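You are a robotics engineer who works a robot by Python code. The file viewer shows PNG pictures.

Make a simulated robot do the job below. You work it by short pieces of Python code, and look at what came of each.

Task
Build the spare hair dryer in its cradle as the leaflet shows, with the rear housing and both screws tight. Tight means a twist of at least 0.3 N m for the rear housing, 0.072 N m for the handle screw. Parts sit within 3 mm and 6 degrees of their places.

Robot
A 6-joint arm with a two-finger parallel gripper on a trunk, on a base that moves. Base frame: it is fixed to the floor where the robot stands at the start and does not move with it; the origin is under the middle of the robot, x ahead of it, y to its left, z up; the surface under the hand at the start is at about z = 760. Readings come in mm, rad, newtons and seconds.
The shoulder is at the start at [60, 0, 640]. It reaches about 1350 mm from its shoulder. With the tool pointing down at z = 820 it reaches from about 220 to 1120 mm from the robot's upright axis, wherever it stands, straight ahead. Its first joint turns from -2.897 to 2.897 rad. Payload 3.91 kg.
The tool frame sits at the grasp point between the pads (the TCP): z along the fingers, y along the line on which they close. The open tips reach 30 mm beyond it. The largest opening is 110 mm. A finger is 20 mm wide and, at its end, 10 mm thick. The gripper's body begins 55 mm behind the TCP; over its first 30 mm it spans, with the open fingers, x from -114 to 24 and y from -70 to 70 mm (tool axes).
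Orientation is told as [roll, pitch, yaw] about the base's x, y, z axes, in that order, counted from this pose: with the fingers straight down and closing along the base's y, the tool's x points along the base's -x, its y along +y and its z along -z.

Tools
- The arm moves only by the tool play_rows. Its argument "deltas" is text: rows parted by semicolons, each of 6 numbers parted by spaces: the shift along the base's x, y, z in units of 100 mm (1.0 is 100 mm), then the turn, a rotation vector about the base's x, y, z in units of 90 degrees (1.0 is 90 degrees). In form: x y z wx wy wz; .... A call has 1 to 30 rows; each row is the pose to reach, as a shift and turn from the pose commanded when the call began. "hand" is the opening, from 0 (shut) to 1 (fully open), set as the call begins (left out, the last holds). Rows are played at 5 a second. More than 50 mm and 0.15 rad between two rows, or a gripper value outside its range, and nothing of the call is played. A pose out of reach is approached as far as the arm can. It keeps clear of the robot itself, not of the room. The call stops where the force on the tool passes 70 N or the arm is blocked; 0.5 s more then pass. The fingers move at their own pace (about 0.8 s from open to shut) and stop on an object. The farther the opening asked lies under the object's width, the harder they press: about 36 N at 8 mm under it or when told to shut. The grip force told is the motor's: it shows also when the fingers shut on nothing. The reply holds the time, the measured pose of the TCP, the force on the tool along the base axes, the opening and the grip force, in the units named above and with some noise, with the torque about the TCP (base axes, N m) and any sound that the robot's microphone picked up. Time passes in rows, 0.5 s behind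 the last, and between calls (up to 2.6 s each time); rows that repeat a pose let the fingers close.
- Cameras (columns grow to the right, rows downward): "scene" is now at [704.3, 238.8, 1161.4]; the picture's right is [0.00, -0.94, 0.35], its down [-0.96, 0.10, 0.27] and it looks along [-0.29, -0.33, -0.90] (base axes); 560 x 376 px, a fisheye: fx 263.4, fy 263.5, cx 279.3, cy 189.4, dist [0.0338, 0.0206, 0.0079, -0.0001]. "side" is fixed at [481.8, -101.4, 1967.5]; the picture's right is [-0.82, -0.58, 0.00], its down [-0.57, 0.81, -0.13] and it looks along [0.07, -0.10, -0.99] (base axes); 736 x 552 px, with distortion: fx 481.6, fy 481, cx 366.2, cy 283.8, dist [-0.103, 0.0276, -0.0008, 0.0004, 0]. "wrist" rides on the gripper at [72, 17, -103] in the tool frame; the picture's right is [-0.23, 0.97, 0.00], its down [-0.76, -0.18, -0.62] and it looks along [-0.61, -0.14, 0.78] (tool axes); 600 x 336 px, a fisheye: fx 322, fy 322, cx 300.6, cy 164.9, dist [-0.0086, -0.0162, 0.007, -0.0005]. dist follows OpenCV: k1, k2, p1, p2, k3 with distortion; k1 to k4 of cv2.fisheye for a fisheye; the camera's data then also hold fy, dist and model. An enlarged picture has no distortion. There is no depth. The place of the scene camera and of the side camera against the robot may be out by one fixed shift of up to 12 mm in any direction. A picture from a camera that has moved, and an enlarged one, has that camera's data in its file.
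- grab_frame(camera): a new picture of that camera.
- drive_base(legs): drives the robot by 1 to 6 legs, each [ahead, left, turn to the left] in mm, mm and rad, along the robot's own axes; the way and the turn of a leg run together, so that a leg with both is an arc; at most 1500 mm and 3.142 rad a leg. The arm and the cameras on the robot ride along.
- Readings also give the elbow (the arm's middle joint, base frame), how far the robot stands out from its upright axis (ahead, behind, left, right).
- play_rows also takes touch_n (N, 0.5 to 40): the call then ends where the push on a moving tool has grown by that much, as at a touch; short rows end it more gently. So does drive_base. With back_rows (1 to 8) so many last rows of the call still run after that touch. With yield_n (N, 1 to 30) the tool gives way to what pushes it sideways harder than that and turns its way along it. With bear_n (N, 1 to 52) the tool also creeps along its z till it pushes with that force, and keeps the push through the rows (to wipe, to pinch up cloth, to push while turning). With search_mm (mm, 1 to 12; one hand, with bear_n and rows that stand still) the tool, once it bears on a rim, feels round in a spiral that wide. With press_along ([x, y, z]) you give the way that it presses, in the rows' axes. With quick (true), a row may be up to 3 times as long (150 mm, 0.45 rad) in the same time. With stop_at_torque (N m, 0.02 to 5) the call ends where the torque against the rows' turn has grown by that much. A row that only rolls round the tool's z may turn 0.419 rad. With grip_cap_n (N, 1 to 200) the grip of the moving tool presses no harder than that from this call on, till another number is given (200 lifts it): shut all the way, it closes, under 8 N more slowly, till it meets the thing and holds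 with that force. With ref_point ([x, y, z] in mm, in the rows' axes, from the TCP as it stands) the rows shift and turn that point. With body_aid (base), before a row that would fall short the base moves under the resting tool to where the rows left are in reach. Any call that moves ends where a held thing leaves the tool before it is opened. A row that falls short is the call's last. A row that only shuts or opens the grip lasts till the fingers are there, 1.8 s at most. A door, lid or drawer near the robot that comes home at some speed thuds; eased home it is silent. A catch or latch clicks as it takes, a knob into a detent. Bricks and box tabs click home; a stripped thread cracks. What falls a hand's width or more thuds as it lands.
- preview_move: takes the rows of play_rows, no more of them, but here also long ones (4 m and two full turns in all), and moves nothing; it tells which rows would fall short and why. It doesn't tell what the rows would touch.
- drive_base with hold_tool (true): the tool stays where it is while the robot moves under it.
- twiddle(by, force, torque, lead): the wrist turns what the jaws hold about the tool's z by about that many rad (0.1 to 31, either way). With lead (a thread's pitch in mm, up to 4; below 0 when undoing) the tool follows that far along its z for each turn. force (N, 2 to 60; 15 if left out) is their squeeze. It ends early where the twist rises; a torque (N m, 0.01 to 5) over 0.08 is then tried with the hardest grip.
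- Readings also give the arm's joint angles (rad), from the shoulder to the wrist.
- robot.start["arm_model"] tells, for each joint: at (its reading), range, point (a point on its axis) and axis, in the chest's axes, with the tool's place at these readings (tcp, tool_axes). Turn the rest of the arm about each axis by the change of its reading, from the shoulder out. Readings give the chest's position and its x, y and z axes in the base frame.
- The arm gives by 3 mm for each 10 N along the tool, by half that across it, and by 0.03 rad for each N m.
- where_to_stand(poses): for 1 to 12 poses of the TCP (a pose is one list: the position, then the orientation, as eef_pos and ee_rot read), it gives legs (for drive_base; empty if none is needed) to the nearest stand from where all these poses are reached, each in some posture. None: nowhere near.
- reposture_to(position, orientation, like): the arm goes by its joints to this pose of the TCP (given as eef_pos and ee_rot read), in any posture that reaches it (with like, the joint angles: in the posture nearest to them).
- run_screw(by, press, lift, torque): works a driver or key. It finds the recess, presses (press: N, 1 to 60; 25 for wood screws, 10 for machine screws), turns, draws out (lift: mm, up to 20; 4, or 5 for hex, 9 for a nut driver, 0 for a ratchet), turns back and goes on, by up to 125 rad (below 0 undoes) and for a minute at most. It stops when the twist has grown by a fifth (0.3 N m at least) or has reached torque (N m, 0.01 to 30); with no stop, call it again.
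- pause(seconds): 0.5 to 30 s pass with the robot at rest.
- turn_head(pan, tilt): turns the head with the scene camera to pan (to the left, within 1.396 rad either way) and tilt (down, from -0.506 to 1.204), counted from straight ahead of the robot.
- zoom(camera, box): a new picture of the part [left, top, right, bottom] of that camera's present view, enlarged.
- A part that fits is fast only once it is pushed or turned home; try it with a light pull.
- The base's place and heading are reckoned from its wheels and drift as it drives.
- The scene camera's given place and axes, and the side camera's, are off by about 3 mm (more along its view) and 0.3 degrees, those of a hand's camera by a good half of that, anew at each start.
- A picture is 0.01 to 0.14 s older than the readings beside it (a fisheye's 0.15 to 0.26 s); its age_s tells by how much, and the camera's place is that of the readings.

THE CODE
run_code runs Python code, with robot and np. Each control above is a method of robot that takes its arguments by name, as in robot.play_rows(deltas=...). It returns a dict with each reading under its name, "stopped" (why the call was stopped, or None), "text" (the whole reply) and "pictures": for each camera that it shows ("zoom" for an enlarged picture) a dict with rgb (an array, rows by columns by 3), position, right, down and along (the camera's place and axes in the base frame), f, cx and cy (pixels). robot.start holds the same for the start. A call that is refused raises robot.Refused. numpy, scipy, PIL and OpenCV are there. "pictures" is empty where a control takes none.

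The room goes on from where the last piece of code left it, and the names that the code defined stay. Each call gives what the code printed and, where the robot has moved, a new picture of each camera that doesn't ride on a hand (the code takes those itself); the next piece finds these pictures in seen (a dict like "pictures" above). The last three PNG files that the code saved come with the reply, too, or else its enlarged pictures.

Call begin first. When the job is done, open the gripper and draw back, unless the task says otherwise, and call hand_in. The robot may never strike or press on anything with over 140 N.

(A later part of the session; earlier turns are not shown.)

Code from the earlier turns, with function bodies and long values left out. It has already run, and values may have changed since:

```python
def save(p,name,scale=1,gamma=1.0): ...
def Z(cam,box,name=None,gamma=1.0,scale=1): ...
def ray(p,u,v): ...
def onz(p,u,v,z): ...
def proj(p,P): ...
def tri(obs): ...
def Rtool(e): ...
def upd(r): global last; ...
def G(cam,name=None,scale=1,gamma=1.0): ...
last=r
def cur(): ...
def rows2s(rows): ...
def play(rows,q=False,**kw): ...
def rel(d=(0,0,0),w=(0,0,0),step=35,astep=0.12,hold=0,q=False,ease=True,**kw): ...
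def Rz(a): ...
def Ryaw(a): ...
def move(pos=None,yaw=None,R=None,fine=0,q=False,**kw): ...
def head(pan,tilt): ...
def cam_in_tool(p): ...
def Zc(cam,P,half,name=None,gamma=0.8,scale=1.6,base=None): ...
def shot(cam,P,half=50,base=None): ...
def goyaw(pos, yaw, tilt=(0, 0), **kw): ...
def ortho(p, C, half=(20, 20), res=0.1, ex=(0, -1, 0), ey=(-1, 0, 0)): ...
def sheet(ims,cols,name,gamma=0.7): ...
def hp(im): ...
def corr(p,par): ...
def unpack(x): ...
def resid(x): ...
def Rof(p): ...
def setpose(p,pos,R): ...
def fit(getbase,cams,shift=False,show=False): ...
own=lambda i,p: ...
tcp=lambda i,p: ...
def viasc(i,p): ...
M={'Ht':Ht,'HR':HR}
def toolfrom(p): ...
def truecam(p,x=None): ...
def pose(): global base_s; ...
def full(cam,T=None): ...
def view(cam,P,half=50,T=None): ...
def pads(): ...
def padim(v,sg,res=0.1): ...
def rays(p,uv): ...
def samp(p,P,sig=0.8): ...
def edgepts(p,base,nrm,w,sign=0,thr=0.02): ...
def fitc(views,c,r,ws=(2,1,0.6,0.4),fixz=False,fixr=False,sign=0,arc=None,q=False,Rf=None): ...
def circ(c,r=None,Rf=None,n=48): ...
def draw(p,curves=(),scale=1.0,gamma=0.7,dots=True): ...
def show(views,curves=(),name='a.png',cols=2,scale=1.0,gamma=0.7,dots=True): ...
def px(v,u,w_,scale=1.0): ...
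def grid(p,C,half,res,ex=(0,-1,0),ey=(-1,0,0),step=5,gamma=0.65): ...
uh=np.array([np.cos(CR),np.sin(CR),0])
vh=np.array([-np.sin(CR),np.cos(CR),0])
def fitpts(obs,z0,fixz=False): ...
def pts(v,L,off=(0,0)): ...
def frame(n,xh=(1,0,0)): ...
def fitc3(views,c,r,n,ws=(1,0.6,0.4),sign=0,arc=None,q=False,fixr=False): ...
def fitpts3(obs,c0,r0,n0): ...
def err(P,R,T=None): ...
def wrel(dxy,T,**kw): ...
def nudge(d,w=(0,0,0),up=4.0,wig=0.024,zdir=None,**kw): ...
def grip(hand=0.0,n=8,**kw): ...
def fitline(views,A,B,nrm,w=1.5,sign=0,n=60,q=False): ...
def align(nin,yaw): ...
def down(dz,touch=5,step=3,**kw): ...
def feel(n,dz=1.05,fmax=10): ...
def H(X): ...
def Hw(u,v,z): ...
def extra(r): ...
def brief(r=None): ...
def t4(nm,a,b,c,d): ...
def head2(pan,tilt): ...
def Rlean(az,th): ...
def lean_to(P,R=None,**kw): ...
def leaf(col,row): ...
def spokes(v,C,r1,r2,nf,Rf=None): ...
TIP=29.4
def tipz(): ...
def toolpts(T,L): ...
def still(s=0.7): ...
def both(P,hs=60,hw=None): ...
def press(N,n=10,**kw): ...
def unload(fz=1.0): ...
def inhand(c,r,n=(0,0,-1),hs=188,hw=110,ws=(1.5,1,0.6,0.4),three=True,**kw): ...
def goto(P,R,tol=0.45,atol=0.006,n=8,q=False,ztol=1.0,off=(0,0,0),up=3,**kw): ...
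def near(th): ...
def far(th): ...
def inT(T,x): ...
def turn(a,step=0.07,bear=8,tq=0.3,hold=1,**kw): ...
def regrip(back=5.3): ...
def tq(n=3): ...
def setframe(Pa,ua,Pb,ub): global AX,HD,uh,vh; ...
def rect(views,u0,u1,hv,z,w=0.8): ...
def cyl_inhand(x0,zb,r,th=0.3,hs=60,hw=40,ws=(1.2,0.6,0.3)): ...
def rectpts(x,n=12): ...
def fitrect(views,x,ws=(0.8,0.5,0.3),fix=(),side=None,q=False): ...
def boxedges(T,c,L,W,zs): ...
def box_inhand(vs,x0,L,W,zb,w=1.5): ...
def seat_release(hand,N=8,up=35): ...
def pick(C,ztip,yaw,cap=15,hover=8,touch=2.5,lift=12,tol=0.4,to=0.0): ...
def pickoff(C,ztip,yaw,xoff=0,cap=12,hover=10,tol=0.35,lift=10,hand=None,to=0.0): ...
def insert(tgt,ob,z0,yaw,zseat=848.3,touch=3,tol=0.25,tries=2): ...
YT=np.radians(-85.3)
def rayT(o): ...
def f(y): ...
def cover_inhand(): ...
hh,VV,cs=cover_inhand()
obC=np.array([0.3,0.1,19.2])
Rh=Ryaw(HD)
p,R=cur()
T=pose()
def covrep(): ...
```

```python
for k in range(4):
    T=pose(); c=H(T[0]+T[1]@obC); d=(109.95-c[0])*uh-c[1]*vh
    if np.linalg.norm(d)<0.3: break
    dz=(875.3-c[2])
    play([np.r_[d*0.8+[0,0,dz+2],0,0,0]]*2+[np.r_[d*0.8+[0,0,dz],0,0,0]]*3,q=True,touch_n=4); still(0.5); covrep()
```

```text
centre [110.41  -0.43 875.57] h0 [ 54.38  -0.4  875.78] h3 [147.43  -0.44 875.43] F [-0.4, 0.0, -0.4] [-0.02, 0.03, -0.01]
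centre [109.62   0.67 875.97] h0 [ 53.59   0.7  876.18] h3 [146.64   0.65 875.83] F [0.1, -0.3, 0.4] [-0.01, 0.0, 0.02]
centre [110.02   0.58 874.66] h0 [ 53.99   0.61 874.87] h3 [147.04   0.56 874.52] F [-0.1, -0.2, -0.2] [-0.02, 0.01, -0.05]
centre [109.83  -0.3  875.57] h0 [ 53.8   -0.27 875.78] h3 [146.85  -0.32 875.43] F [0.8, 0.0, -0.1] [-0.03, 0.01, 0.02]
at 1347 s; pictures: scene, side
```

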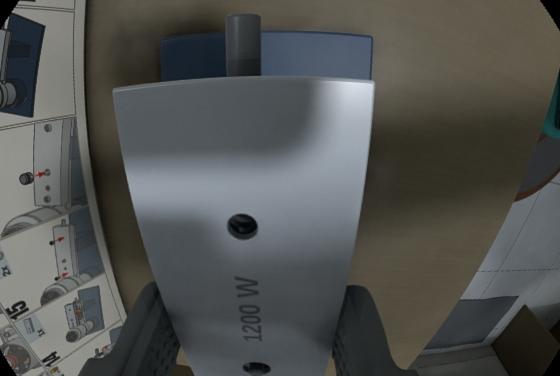

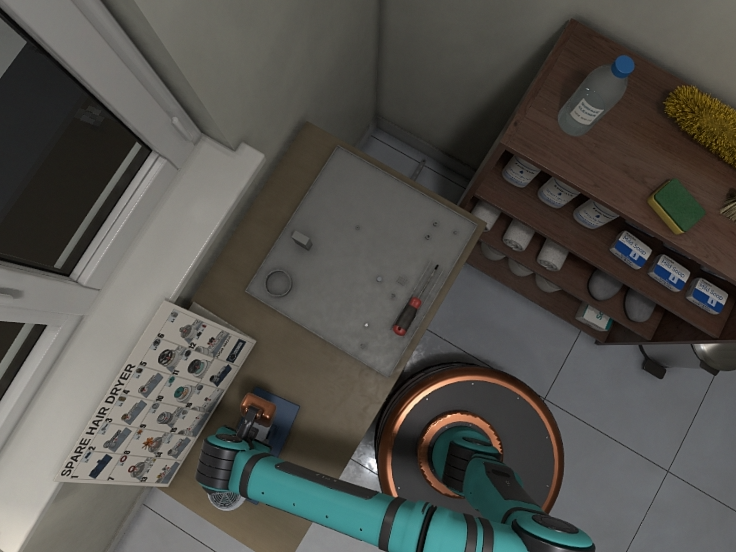

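```python
r=down(9,3,step=1.1)
still(); T=covrep()
show([view('scene',Hw(150,0,870),90,T),view('wrist',Hw(75,0,872),70,T)],[],'a.png')
```

```text
t 1348.8 pos [567.1, 211.6, 891.9] rot [0.0, 0.006, -1.36] F [-0.3, 0.1, -0.2] T [-0.04, 0.03, 0.0] w 46.3 gf 23.9 STOP stopped in row 4: the force on the tool changed by as much as was aske []
centre [110.22  -0.38 873.16] h0 [ 54.19  -0.36 873.37] h3 [147.24  -0.4  873.02] F [-0.7, -0.5, -1.4] [-0.01, 0.01, 0.01]
at 1349 s; pictures: scene, side, a.png
```

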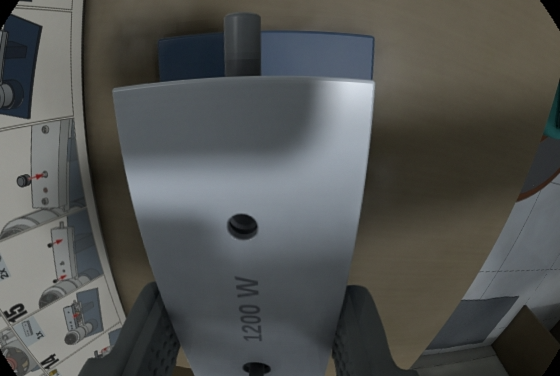

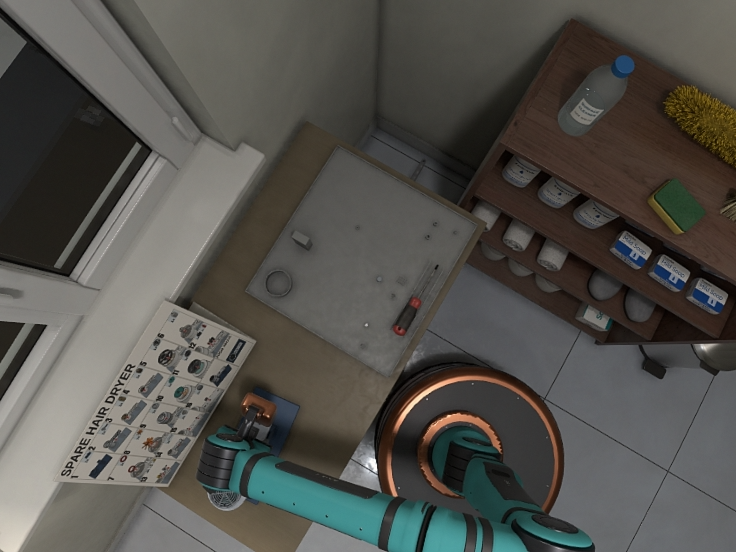

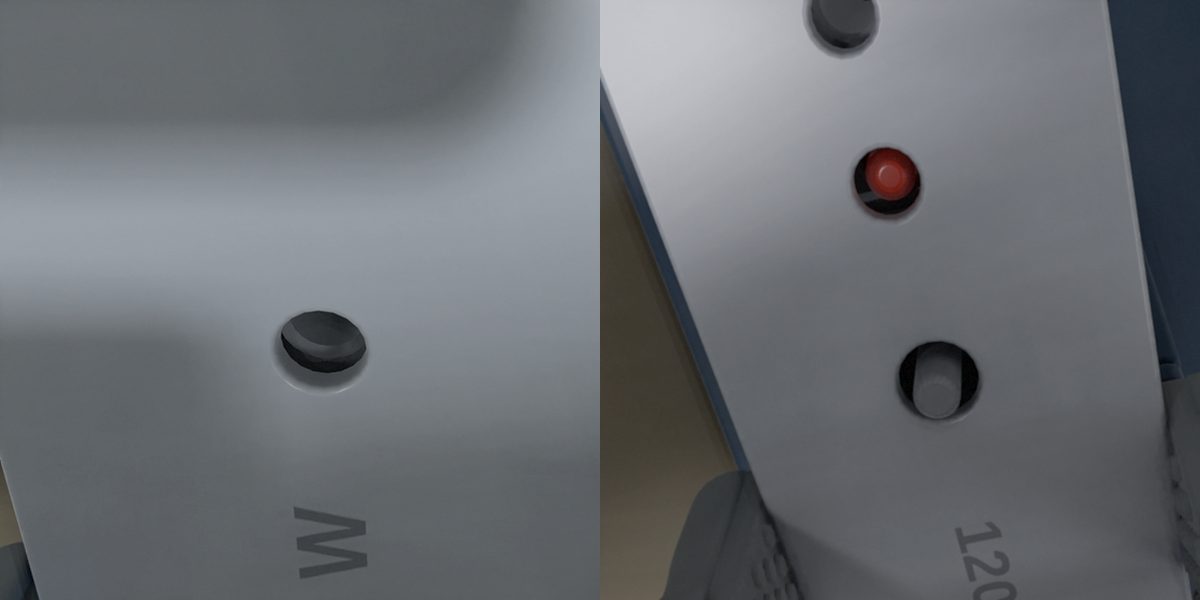

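```python
r=down(7,4,step=1.1)
still(); T=covrep()
show([view('scene',Hw(150,0,870),90,T),view('wrist',Hw(75,0,872),70,T)],[],'a.png')
```

```text
t 1351.5 pos [567.8, 211.1, 889.3] rot [0.0, 0.006, -1.36] F [0.1, 0.0, 1.0] T [-0.03, -0.05, 0.03] w 46.3 gf 24.2 STOP stopped in row 7: the force on the tool changed by as much as was aske []
centre [110.26  -0.39 870.21] h0 [ 54.23  -0.37 870.37] h3 [147.28  -0.4  870.1 ] F [0.0, 0.8, 1.6] [-0.01, -0.01, -0.04]
at 1352 s; pictures: scene, side, a.png
```

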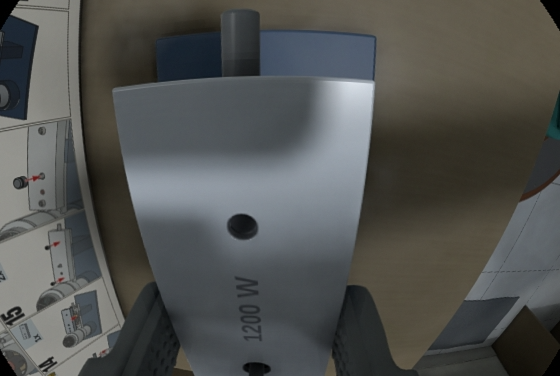

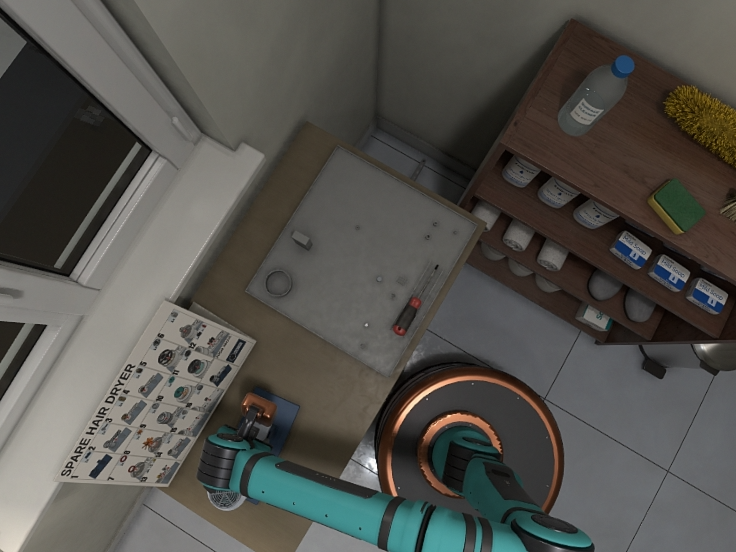

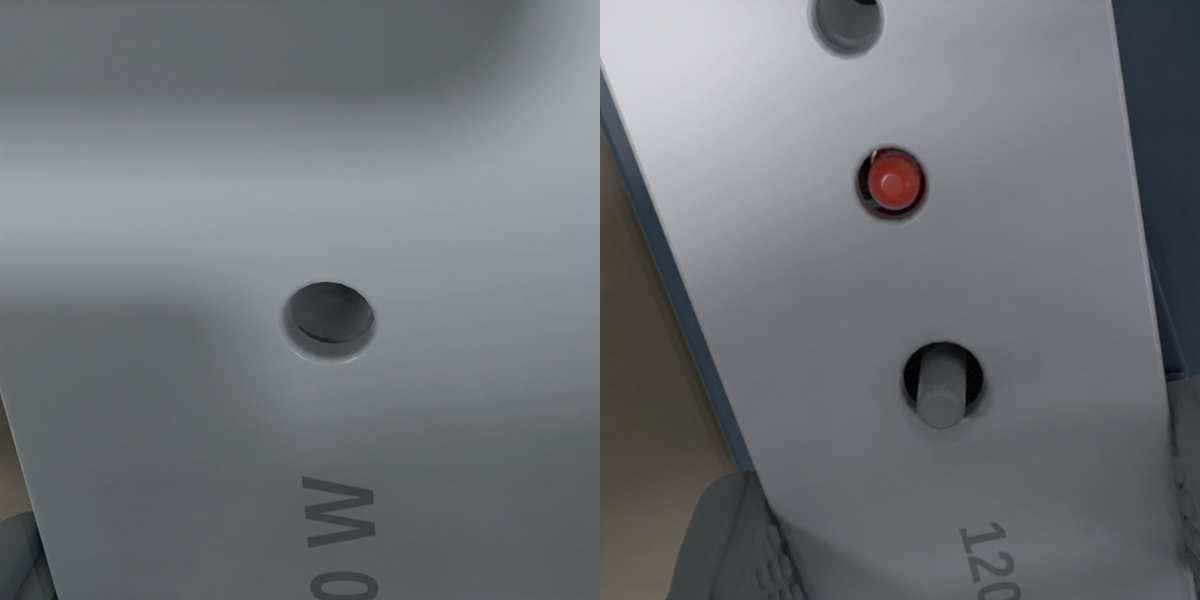

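```python
seat_release(0.52,N=10,up=45)
still(); T=pose()
VV=[];cs=[];hl=[]
for u,r_ in ((53.9,2.92),(68.9,3.3),(146.9,2.92)):
    X=Hw(u,-0.3,870.2); v2=[view('scene',X,28,T),view('wrist',X,28,T)]
    try:
        h=fitc(v2,X,r_,ws=(1.0,0.5,0.3),arc='near',fixr=True); print(H(h)); hl.append(h); cs.append(circ(h))
    except Exception as e: print(e)
    VV+=v2
show(VV,cs,'a.png',cols=3,scale=0.7)
```

```text
t 1353.9 pos [566.7, 211.7, 889.3] rot [0.002, 0.006, -1.36] F [-0.2, -0.7, 11.3] T [0.0, -0.04, 0.01] w 46.3 gf 24.7  ['mean force: [-0.29, -0.87, 8.57]']
seated tips [110.53  -0.48 860.01]
after opening [110.38  -0.41 859.38] 57.3 [0.7, 1.0, 0.8]
circle [556.24 260.47 875.14   2.92] n 111 inl 0.98 med 0.033
[ 60.44  -0.71 875.14]
circle [558.43 252.25 870.16   3.3 ] n 126 inl 0.92 med 0.035
[ 68.94  -0.29 870.16]
circle [574.72 175.83 870.09   2.92] n 128 inl 0.95 med 0.04
[147.07  -0.39 870.09]
at 1360 s; pictures: scene, side, a.png
```

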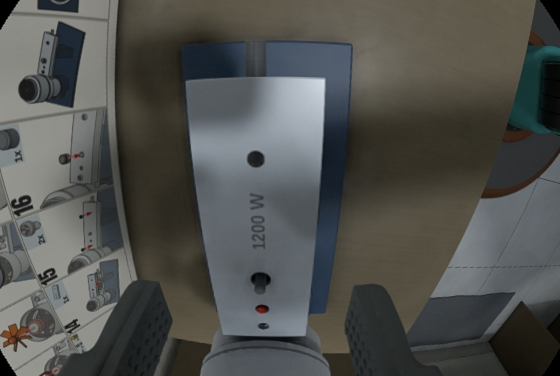

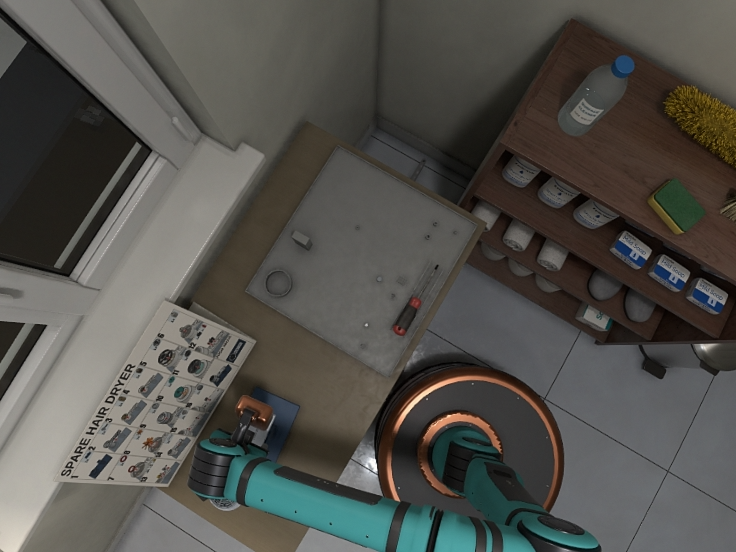

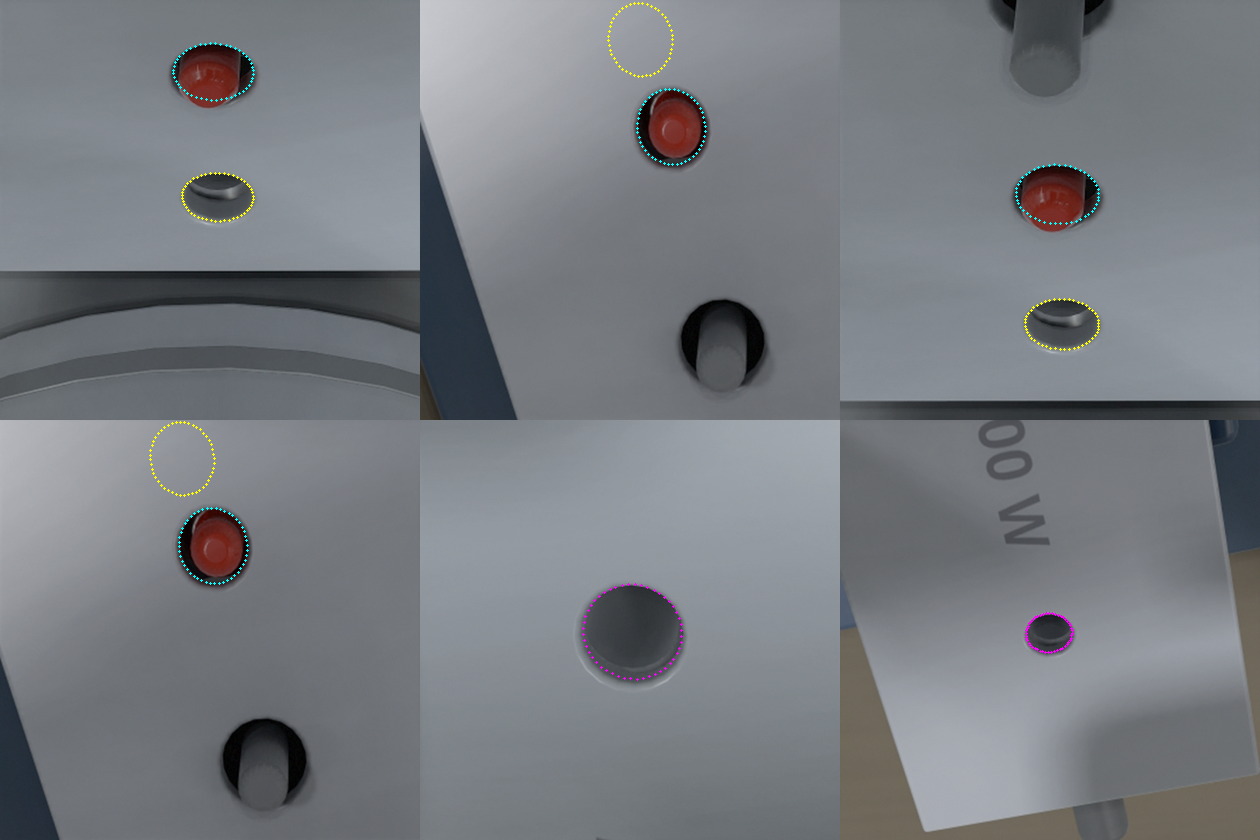

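```python
hole1=Hw(53.95,-0.28,870.15); hole2=Hw(147.0,-0.38,870.1)
p,R=cur(); move([p[0],p[1],1000],R=R,q=True)
move([468,-440,1000],yaw=YT,q=True)
move([466,-450,860],yaw=YT,hold=2,hand=0.3)
vs=both([467,-470,775],40,35)
show(vs,[],'a.png',gamma=0.7)
```

```text
t 1368.6 pos [465.6, -448.5, 859.2] rot [0.0, 0.002, -1.488] F [-0.2, -0.1, 0.4] T [-0.01, -0.01, -0.04] w 33.5 gf 0.0  ['mean force: [0.07, -0.26, -0.32]']
at 1369 s; pictures: scene, side, a.png
```

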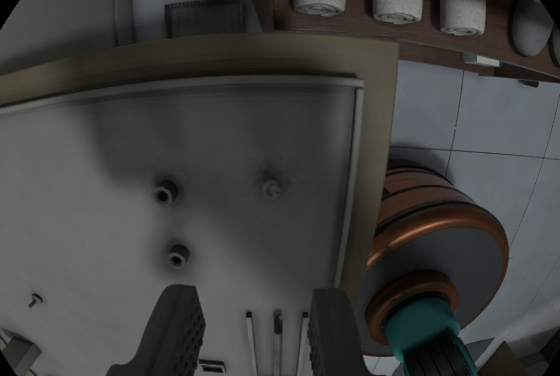

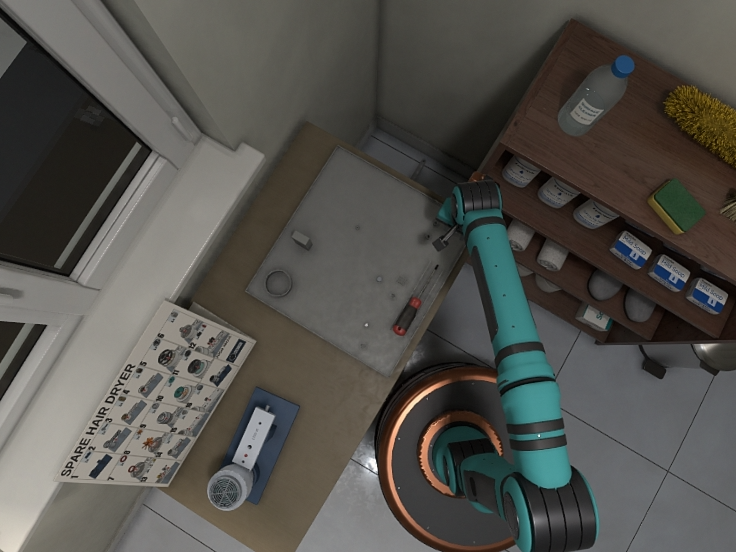

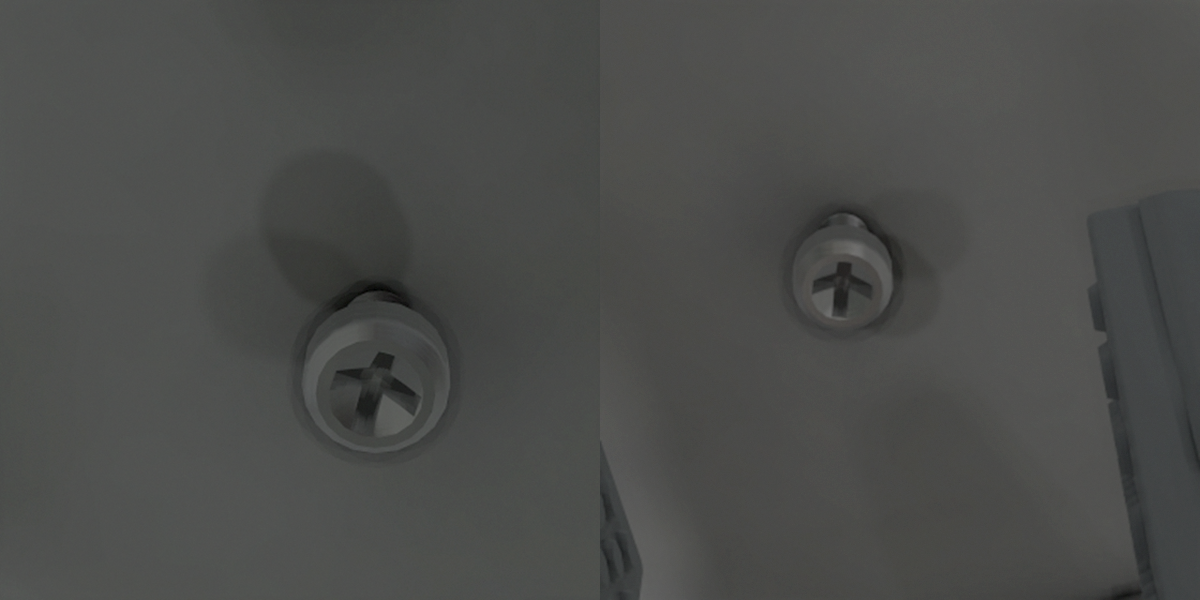

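```python
s,w=vs
X,e=tri([px(s,376,390),px(w,242,290)]); print(X,e)
sB=fitc(vs,X,3.2,ws=(0.6,0.4,0.25),arc=far(0.0))
vB=vs
move([520,-462,845],yaw=YT,hold=2,step=15)
vs2=both([sB[0],sB[1],774],28,28)
show(vs+vs2,[circ(sB),circ([sB[0],sB[1],766.1],2.2)],'a.png',gamma=0.55,scale=0.9)
```

```text
[ 462.28 -465.85  778.05] [0.03, 0.03]
circle [ 462.71 -465.88  778.07    3.28] n 110 inl 0.73 med 0.095
t 1371.0 pos [520.4, -462.3, 846.4] rot [0.0, 0.001, -1.488] F [0.6, 0.1, 0.6] T [-0.03, 0.01, -0.04] w 33.5 gf 0.1  ['mean force: [0.49, -0.17, -0.09]']
at 1372 s; pictures: scene, side, a.png
```

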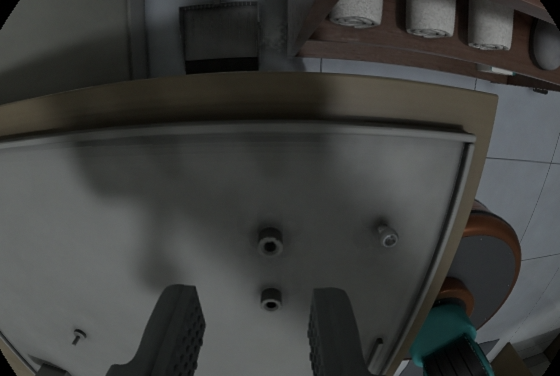

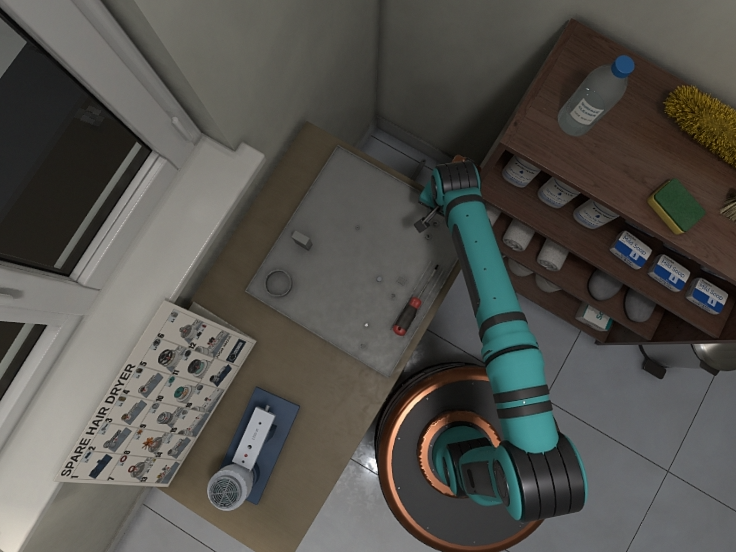

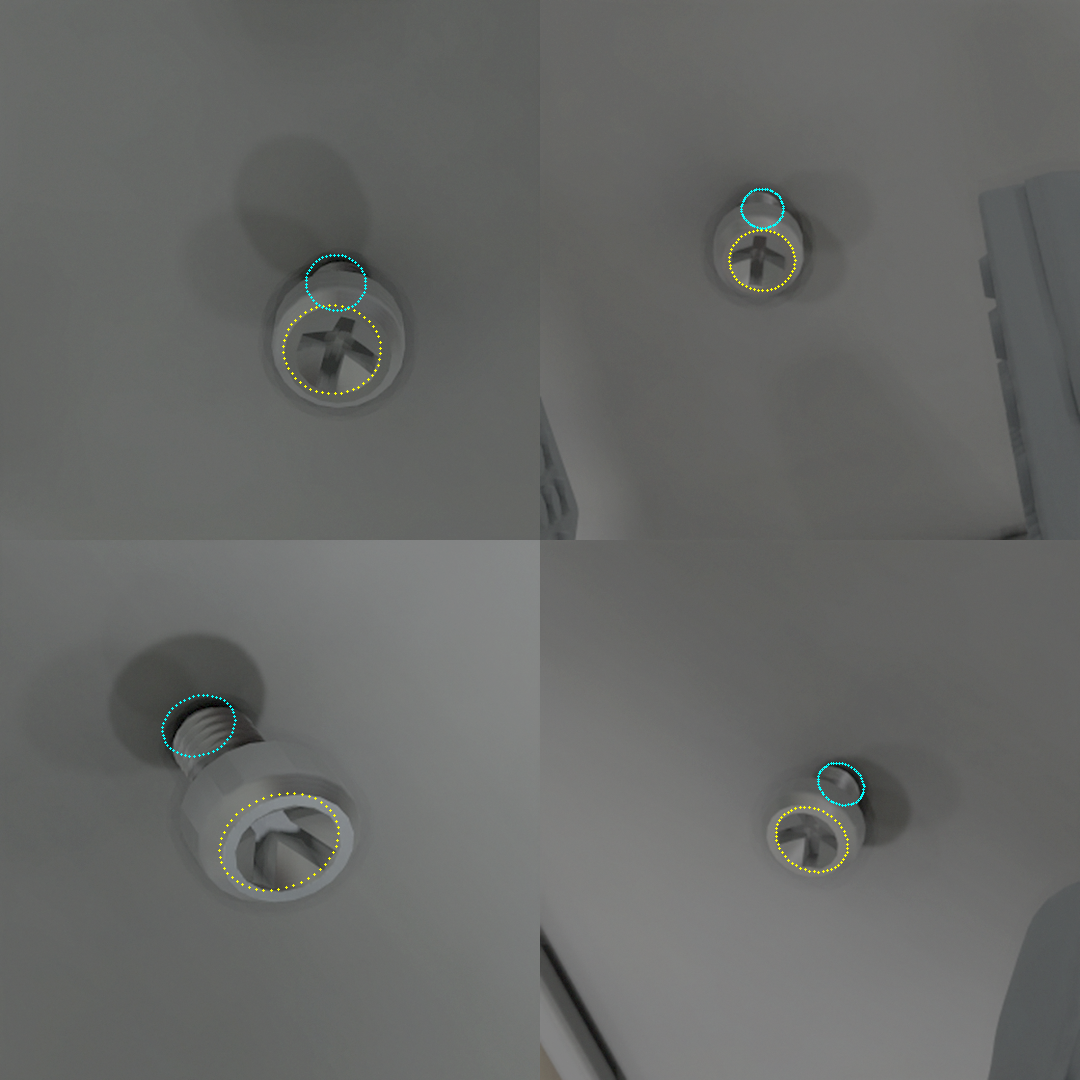

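```python
sB=np.array([462.28,-465.85,778.1])
def screwmodel(c): 
    c=np.array(c[:3]); return [circ(c,3.65),circ(c-[0,0,0.9],4.5),circ(c-[0,0,4.0],4.5),circ(c-[0,0,11.2],2.45)]
show(vs+vs2,screwmodel(sB),'a.png',gamma=0.55,scale=0.9)
```

```text
at 1372 s; pictures: a.png
```

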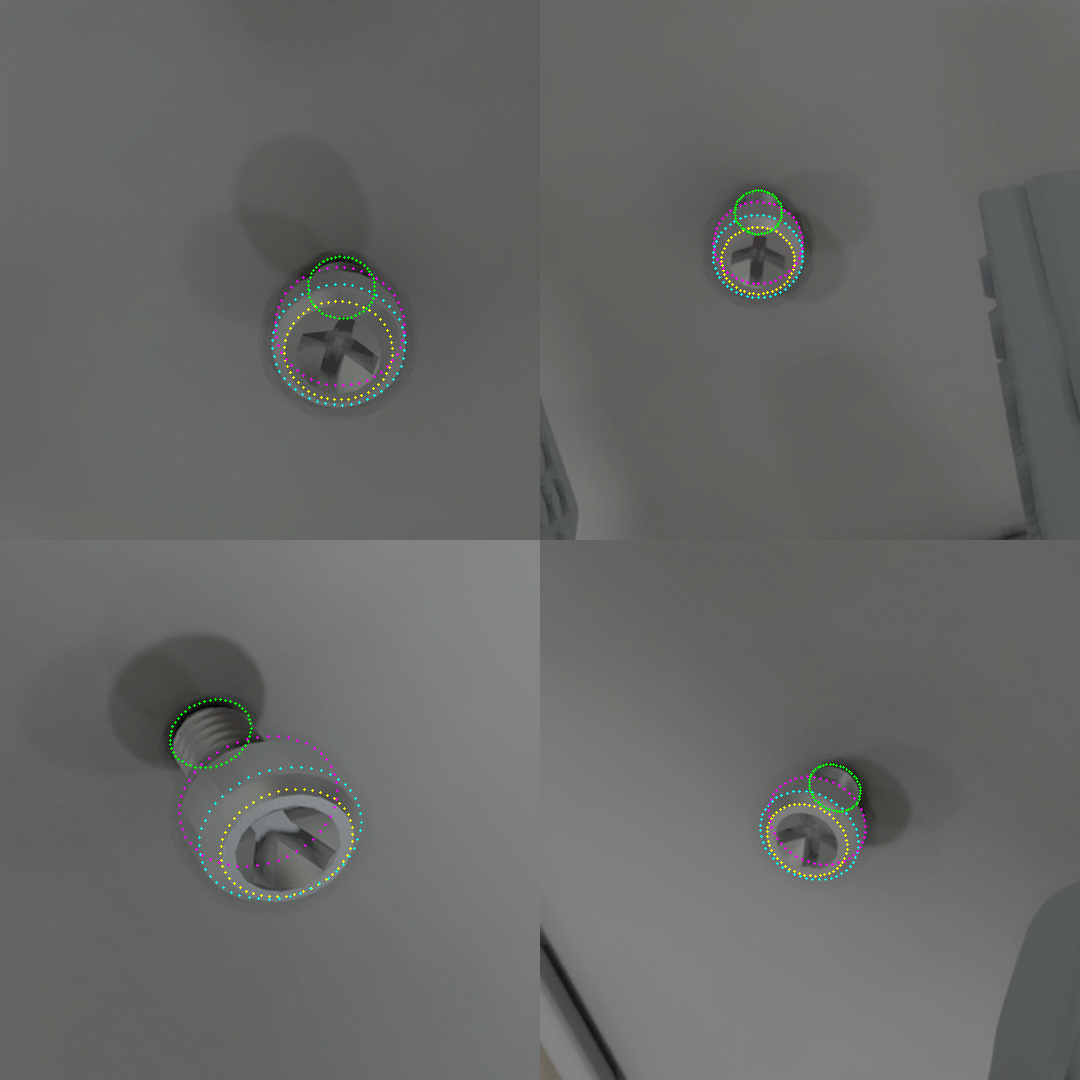

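```python
pickoff(sB,773.6,YT,xoff=0,cap=12,hover=9,hand=0.15,lift=12,tol=0.3,to=0.03)
still(); T=pose()
C=T[0]+T[1]@[0,0,TIP]
vs=[view('scene',C,40,T),view('wrist',C,28,T)]
def screwT(T,c,n=(0,0,1)):
    n=np.array(n,float); Rf=frame(-T[1]@n); P=T[0]+T[1]@np.array(c,float); nw=T[1]@n
    return [circ(P,3.65,Rf),circ(P+nw*0.9,4.5,Rf),circ(P+nw*4,4.5,Rf),circ(P+nw*11.5,2.4,Rf)]
show(vs,screwT(T,[0,0,TIP-4.5]),'a.png',gamma=0.5)
```

```text
goto 3 err [-0.23 -0.03 -0.21] [-2.9 -1.6 -0.4] F [0.2, 0.8, -0.3]
tips [ 463.5  -466.22  774.12] off [ 1.22 -0.37]
t 1382.6 pos [462.9, -465.4, 803.8] rot [0.007, 0.005, -1.488] F [0.4, 0.3, 2.1] T [-0.02, -0.02, 0.04] w 8.1 gf 15.9  ['mean force: [0.24, -0.03, 0.45]']
tips at grip [ 463.39 -465.57  774.15]
t 1384.1 pos [462.9, -465.8, 815.6] rot [0.005, 0.007, -1.487] F [-0.1, -0.4, 0.3] T [0.01, -0.01, -0.04] w 8.1 gf 15.7  ['mean force: [-0.14, 0.01, 0.01]']
at 1385 s; pictures: scene, side, a.png
```

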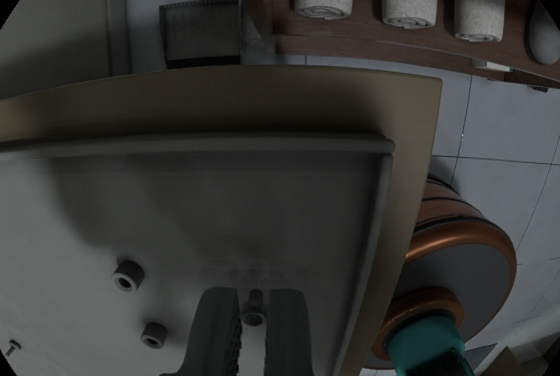

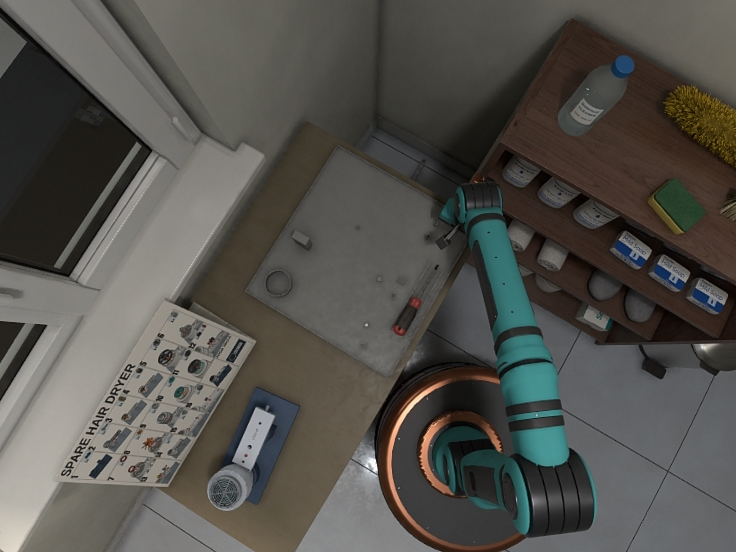

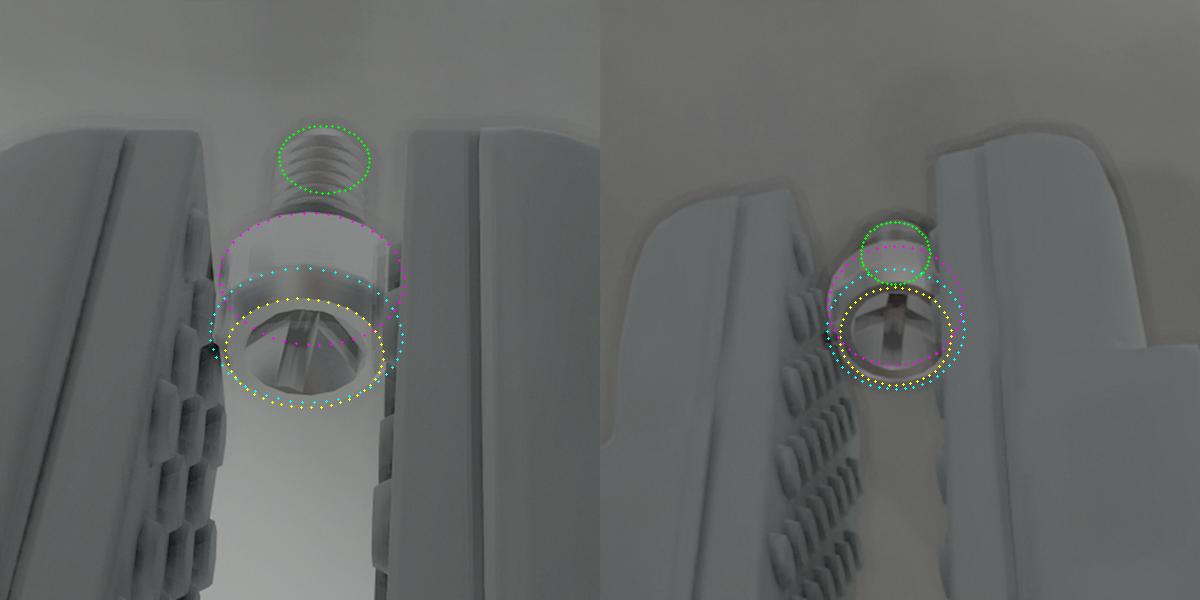

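```python
obS=np.array([0,0.05,37.1]); Rh=Ryaw(HD)
p,R=cur(); move([p[0],p[1],980],R=R,q=True)
move(Hw(135,0,980),R=Rh,q=True)
move(Hw(135,0,895)-Rh@obS,R=Rh,step=15,hold=2)
v2=both(hole2,28,28)
h=fitc(v2[:1],hole2,2.92,ws=(0.8,0.5,0.3),arc='near',fixr=True,fixz=True); print(H(h))
h_=fitc(v2[:1],hole2,2.92,ws=(0.8,0.5,0.3),fixz=True); print(H(h_))
show(v2,[circ(h),circ(h_)],'a.png')
```

```text
t 1394.1 pos [572.7, 187.0, 931.9] rot [0.001, -0.002, -1.359] F [0.4, 0.1, 0.2] T [-0.03, -0.01, 0.01] w 8.1 gf 16.2  ['mean force: [0.04, 0.17, -0.53]']
circle [574.73 175.99 870.1    2.92] n 64 inl 0.94 med 0.042
[146.92  -0.34 870.1 ]
circle [574.7  176.1  870.1    3.01] n 117 inl 0.9 med 0.03
[146.81  -0.35 870.1 ]
at 1395 s; pictures: scene, side, a.png
```

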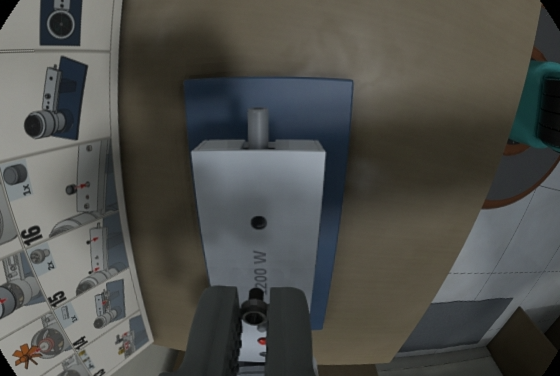

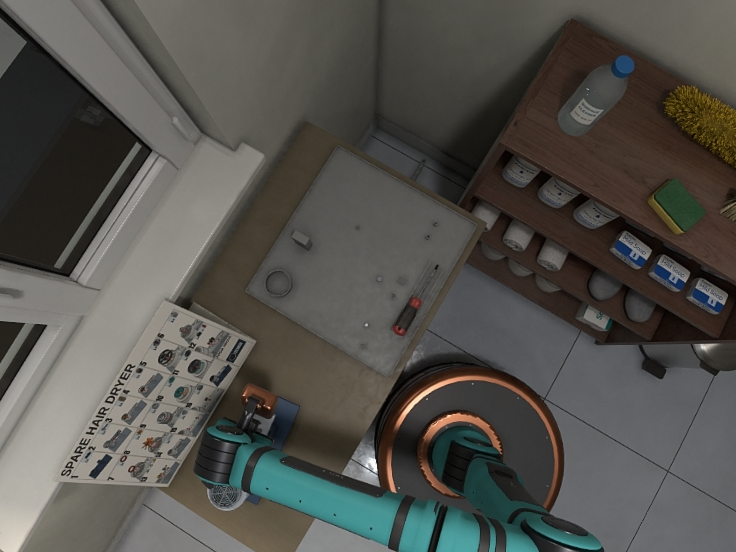

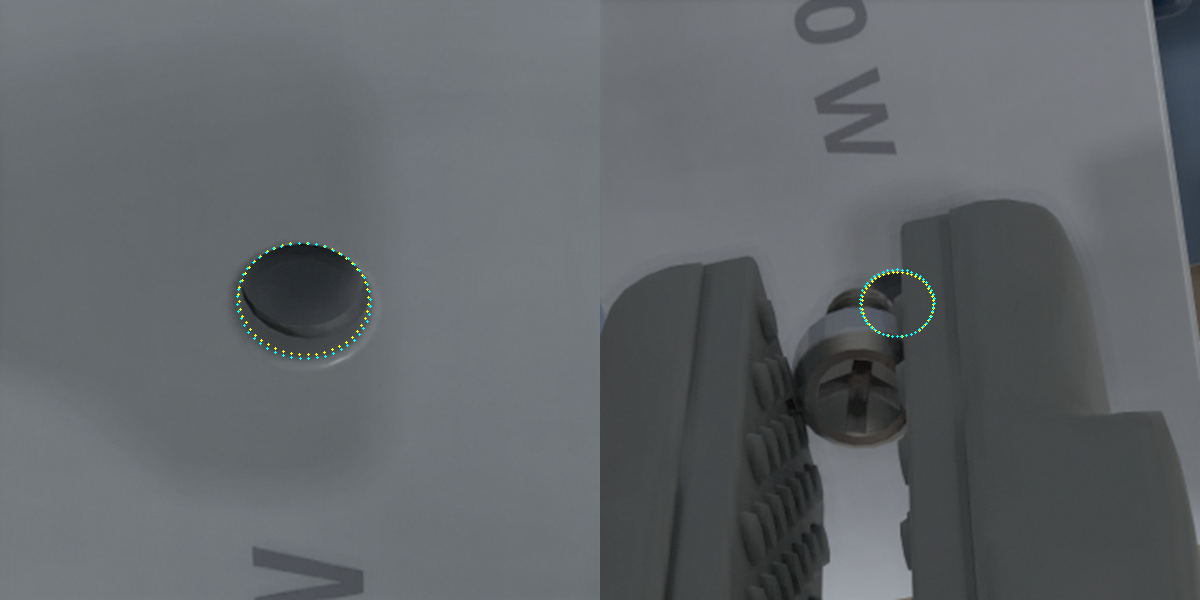

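```python
hole2=Hw(146.97,-0.35,870.1)
move(np.r_[hole2[:2],880]-Rh@obS,R=Rh,step=10,q=True)
goto(np.r_[hole2[:2],871.8],Rh,off=obS,tol=0.3,step=4,n=12)
r=down(8,2.0,step=1.1)
still(); T=pose(); print('tip',H(T[0]+T[1]@obS),last['wrist_force'])
C=T[0]+T[1]@[0,0,TIP]
vs=[view('scene',C,40,T),view('wrist',C,28,T)]
show(vs,screwT(T,[0,0,25.1]),'a.png',gamma=0.6)
```

```text
goto 1 err [-0.23 -0.02  0.2 ] [ 3.8 -2.   0.5] F [0.4, -0.4, 0.5]
t 1399.3 pos [574.1, 177.7, 902.1] rot [-0.001, -0.005, -1.359] F [-0.5, -0.6, 0.6] T [0.0, -0.05, -0.01] w 8.1 gf 15.8 STOP stopped in row 8: the force on the tool changed by as much as was aske []
tip [147.27   0.08 865.76] [0.9, -0.8, 0.3]
at 1400 s; pictures: scene, side, a.png
```

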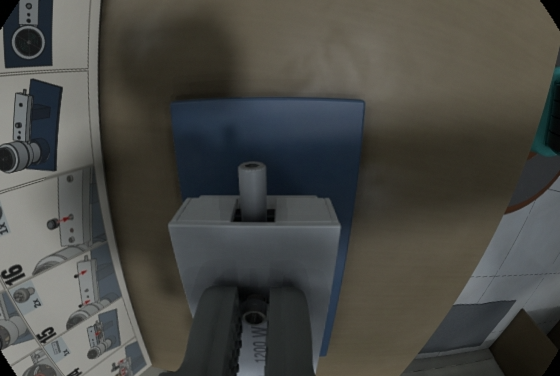

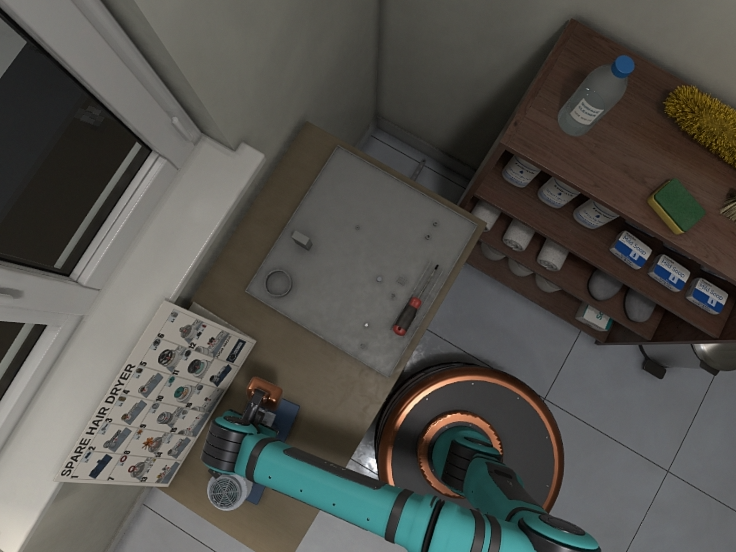

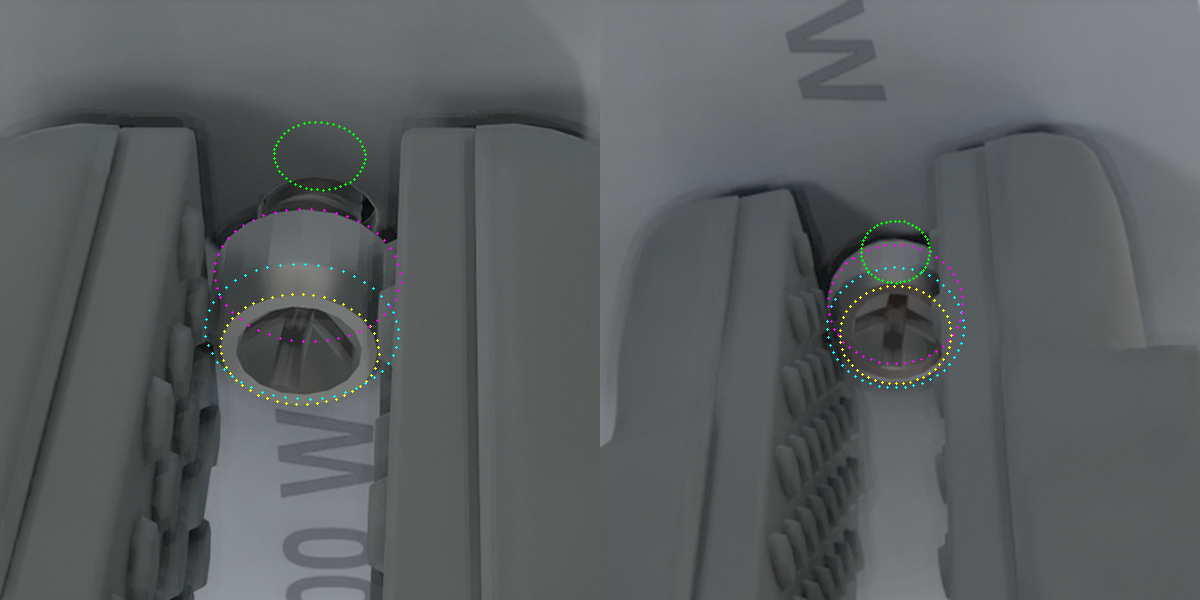

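```python
offb=obS
play([np.zeros(6)]*6,bear_n=3); still(0.5); T=pose(); print('tip',H(T[0]+T[1]@obS))
r=turn(1.5,step=0.1,bear=3,tq=0.1)
still(); T=pose(); print('tip',H(T[0]+T[1]@obS),tq())
C=T[0]+T[1]@[0,0,TIP]
vs=[view('scene',C,40,T),view('wrist',C,28,T)]
show(vs,screwT(T,[0,0,25.1]),'a.png',gamma=0.6)
```

```text
t 1401.3 pos [574.0, 177.7, 902.0] rot [-0.001, -0.005, -1.361] F [0.4, -1.7, 3.1] T [-0.01, -0.01, 0.01] w 8.1 gf 15.7  ['mean force: [0.6, -1.01, 2.42]']
tip [147.28   0.08 865.65]
t 1404.9 pos [575.3, 175.8, 902.3] rot [-0.009, 0.007, -2.684] F [-0.4, 1.6, 2.3] T [0.03, 0.04, -0.01] w 8.1 gf 15.8  ['out of reach, approached as far as the arm can: row 14 (row 14: joint 6 at its end (1 is at the shoulder); short by 0.0 mm and 0.07 rad)']
   bottom [574.94 175.71 865.43] J6 3.005
tip [147.23  -0.12 865.42] (array([0.03, 0.03, 0.01]), array([-1.23,  1.23,  3.7 ]))
at 1407 s; pictures: scene, side, a.png
```

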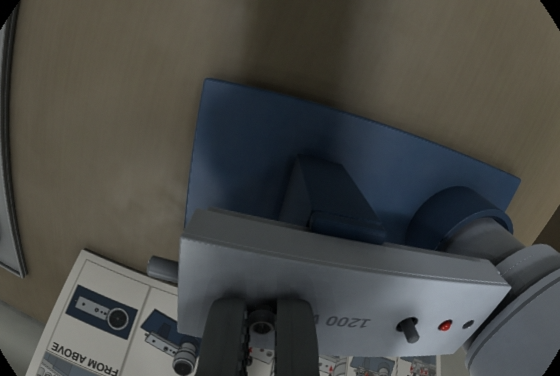

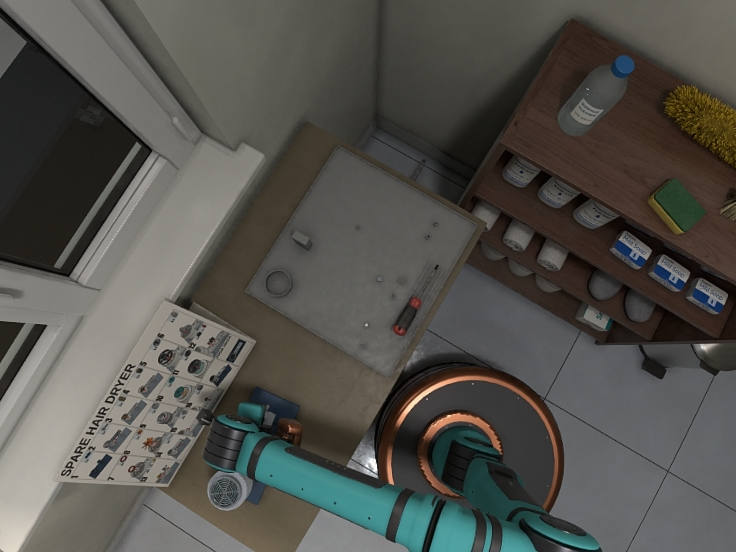

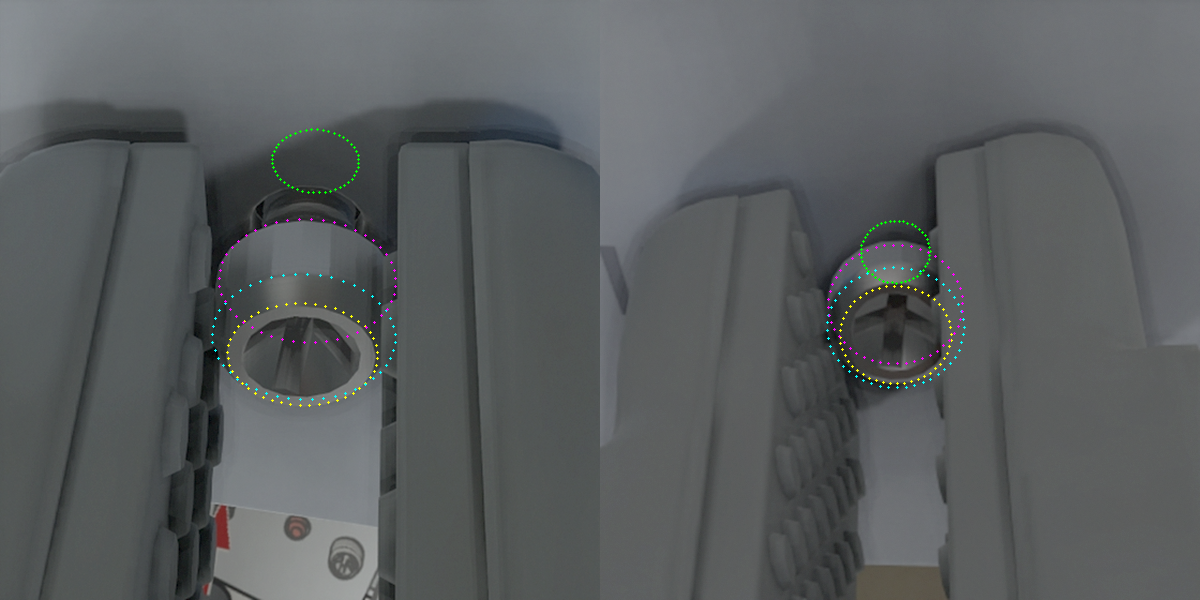

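```python
b=G('scene'); p,R=cur()
print({k:v for k,v in b.items() if k!='rgb'})
print('cam in tool',R.T@(np.array(b['position'])-p),R.T@Rof(b))
print('stored',-M['HR'].T@M['Ht'],M['HR'].T)
print(last['joint angles'])
save(b,'a.png',scale=2)
```

```text
{'position': array([515.9, 146. , 929. ]), 'right': array([-0.44,  0.9 ,  0.01]), 'down': array([0.82, 0.4 , 0.41]), 'along': array([ 0.37,  0.19, -0.91]), 'f': 263.4, 'cx': 279.3, 'cy': 189.4, 'fy': 263.5, 'dist': array([ 0.03,  0.02,  0.01, -0.  ]), 'model': 'fisheye', 'age_s': 0.221}
cam in tool [-66.4    0.07 -27.17] [[ 0.    0.91  0.41]
 [-1.    0.   -0.  ]
 [-0.   -0.41  0.91]]
stored [-65.83  -0.12 -26.79] [[ 0.    0.91  0.41]
 [-1.    0.   -0.  ]
 [-0.   -0.41  0.91]]
[-0.325, -0.068, 0.0, 1.953, 0.01, 1.251, 3.005]
at 1407 s; pictures: a.png
```

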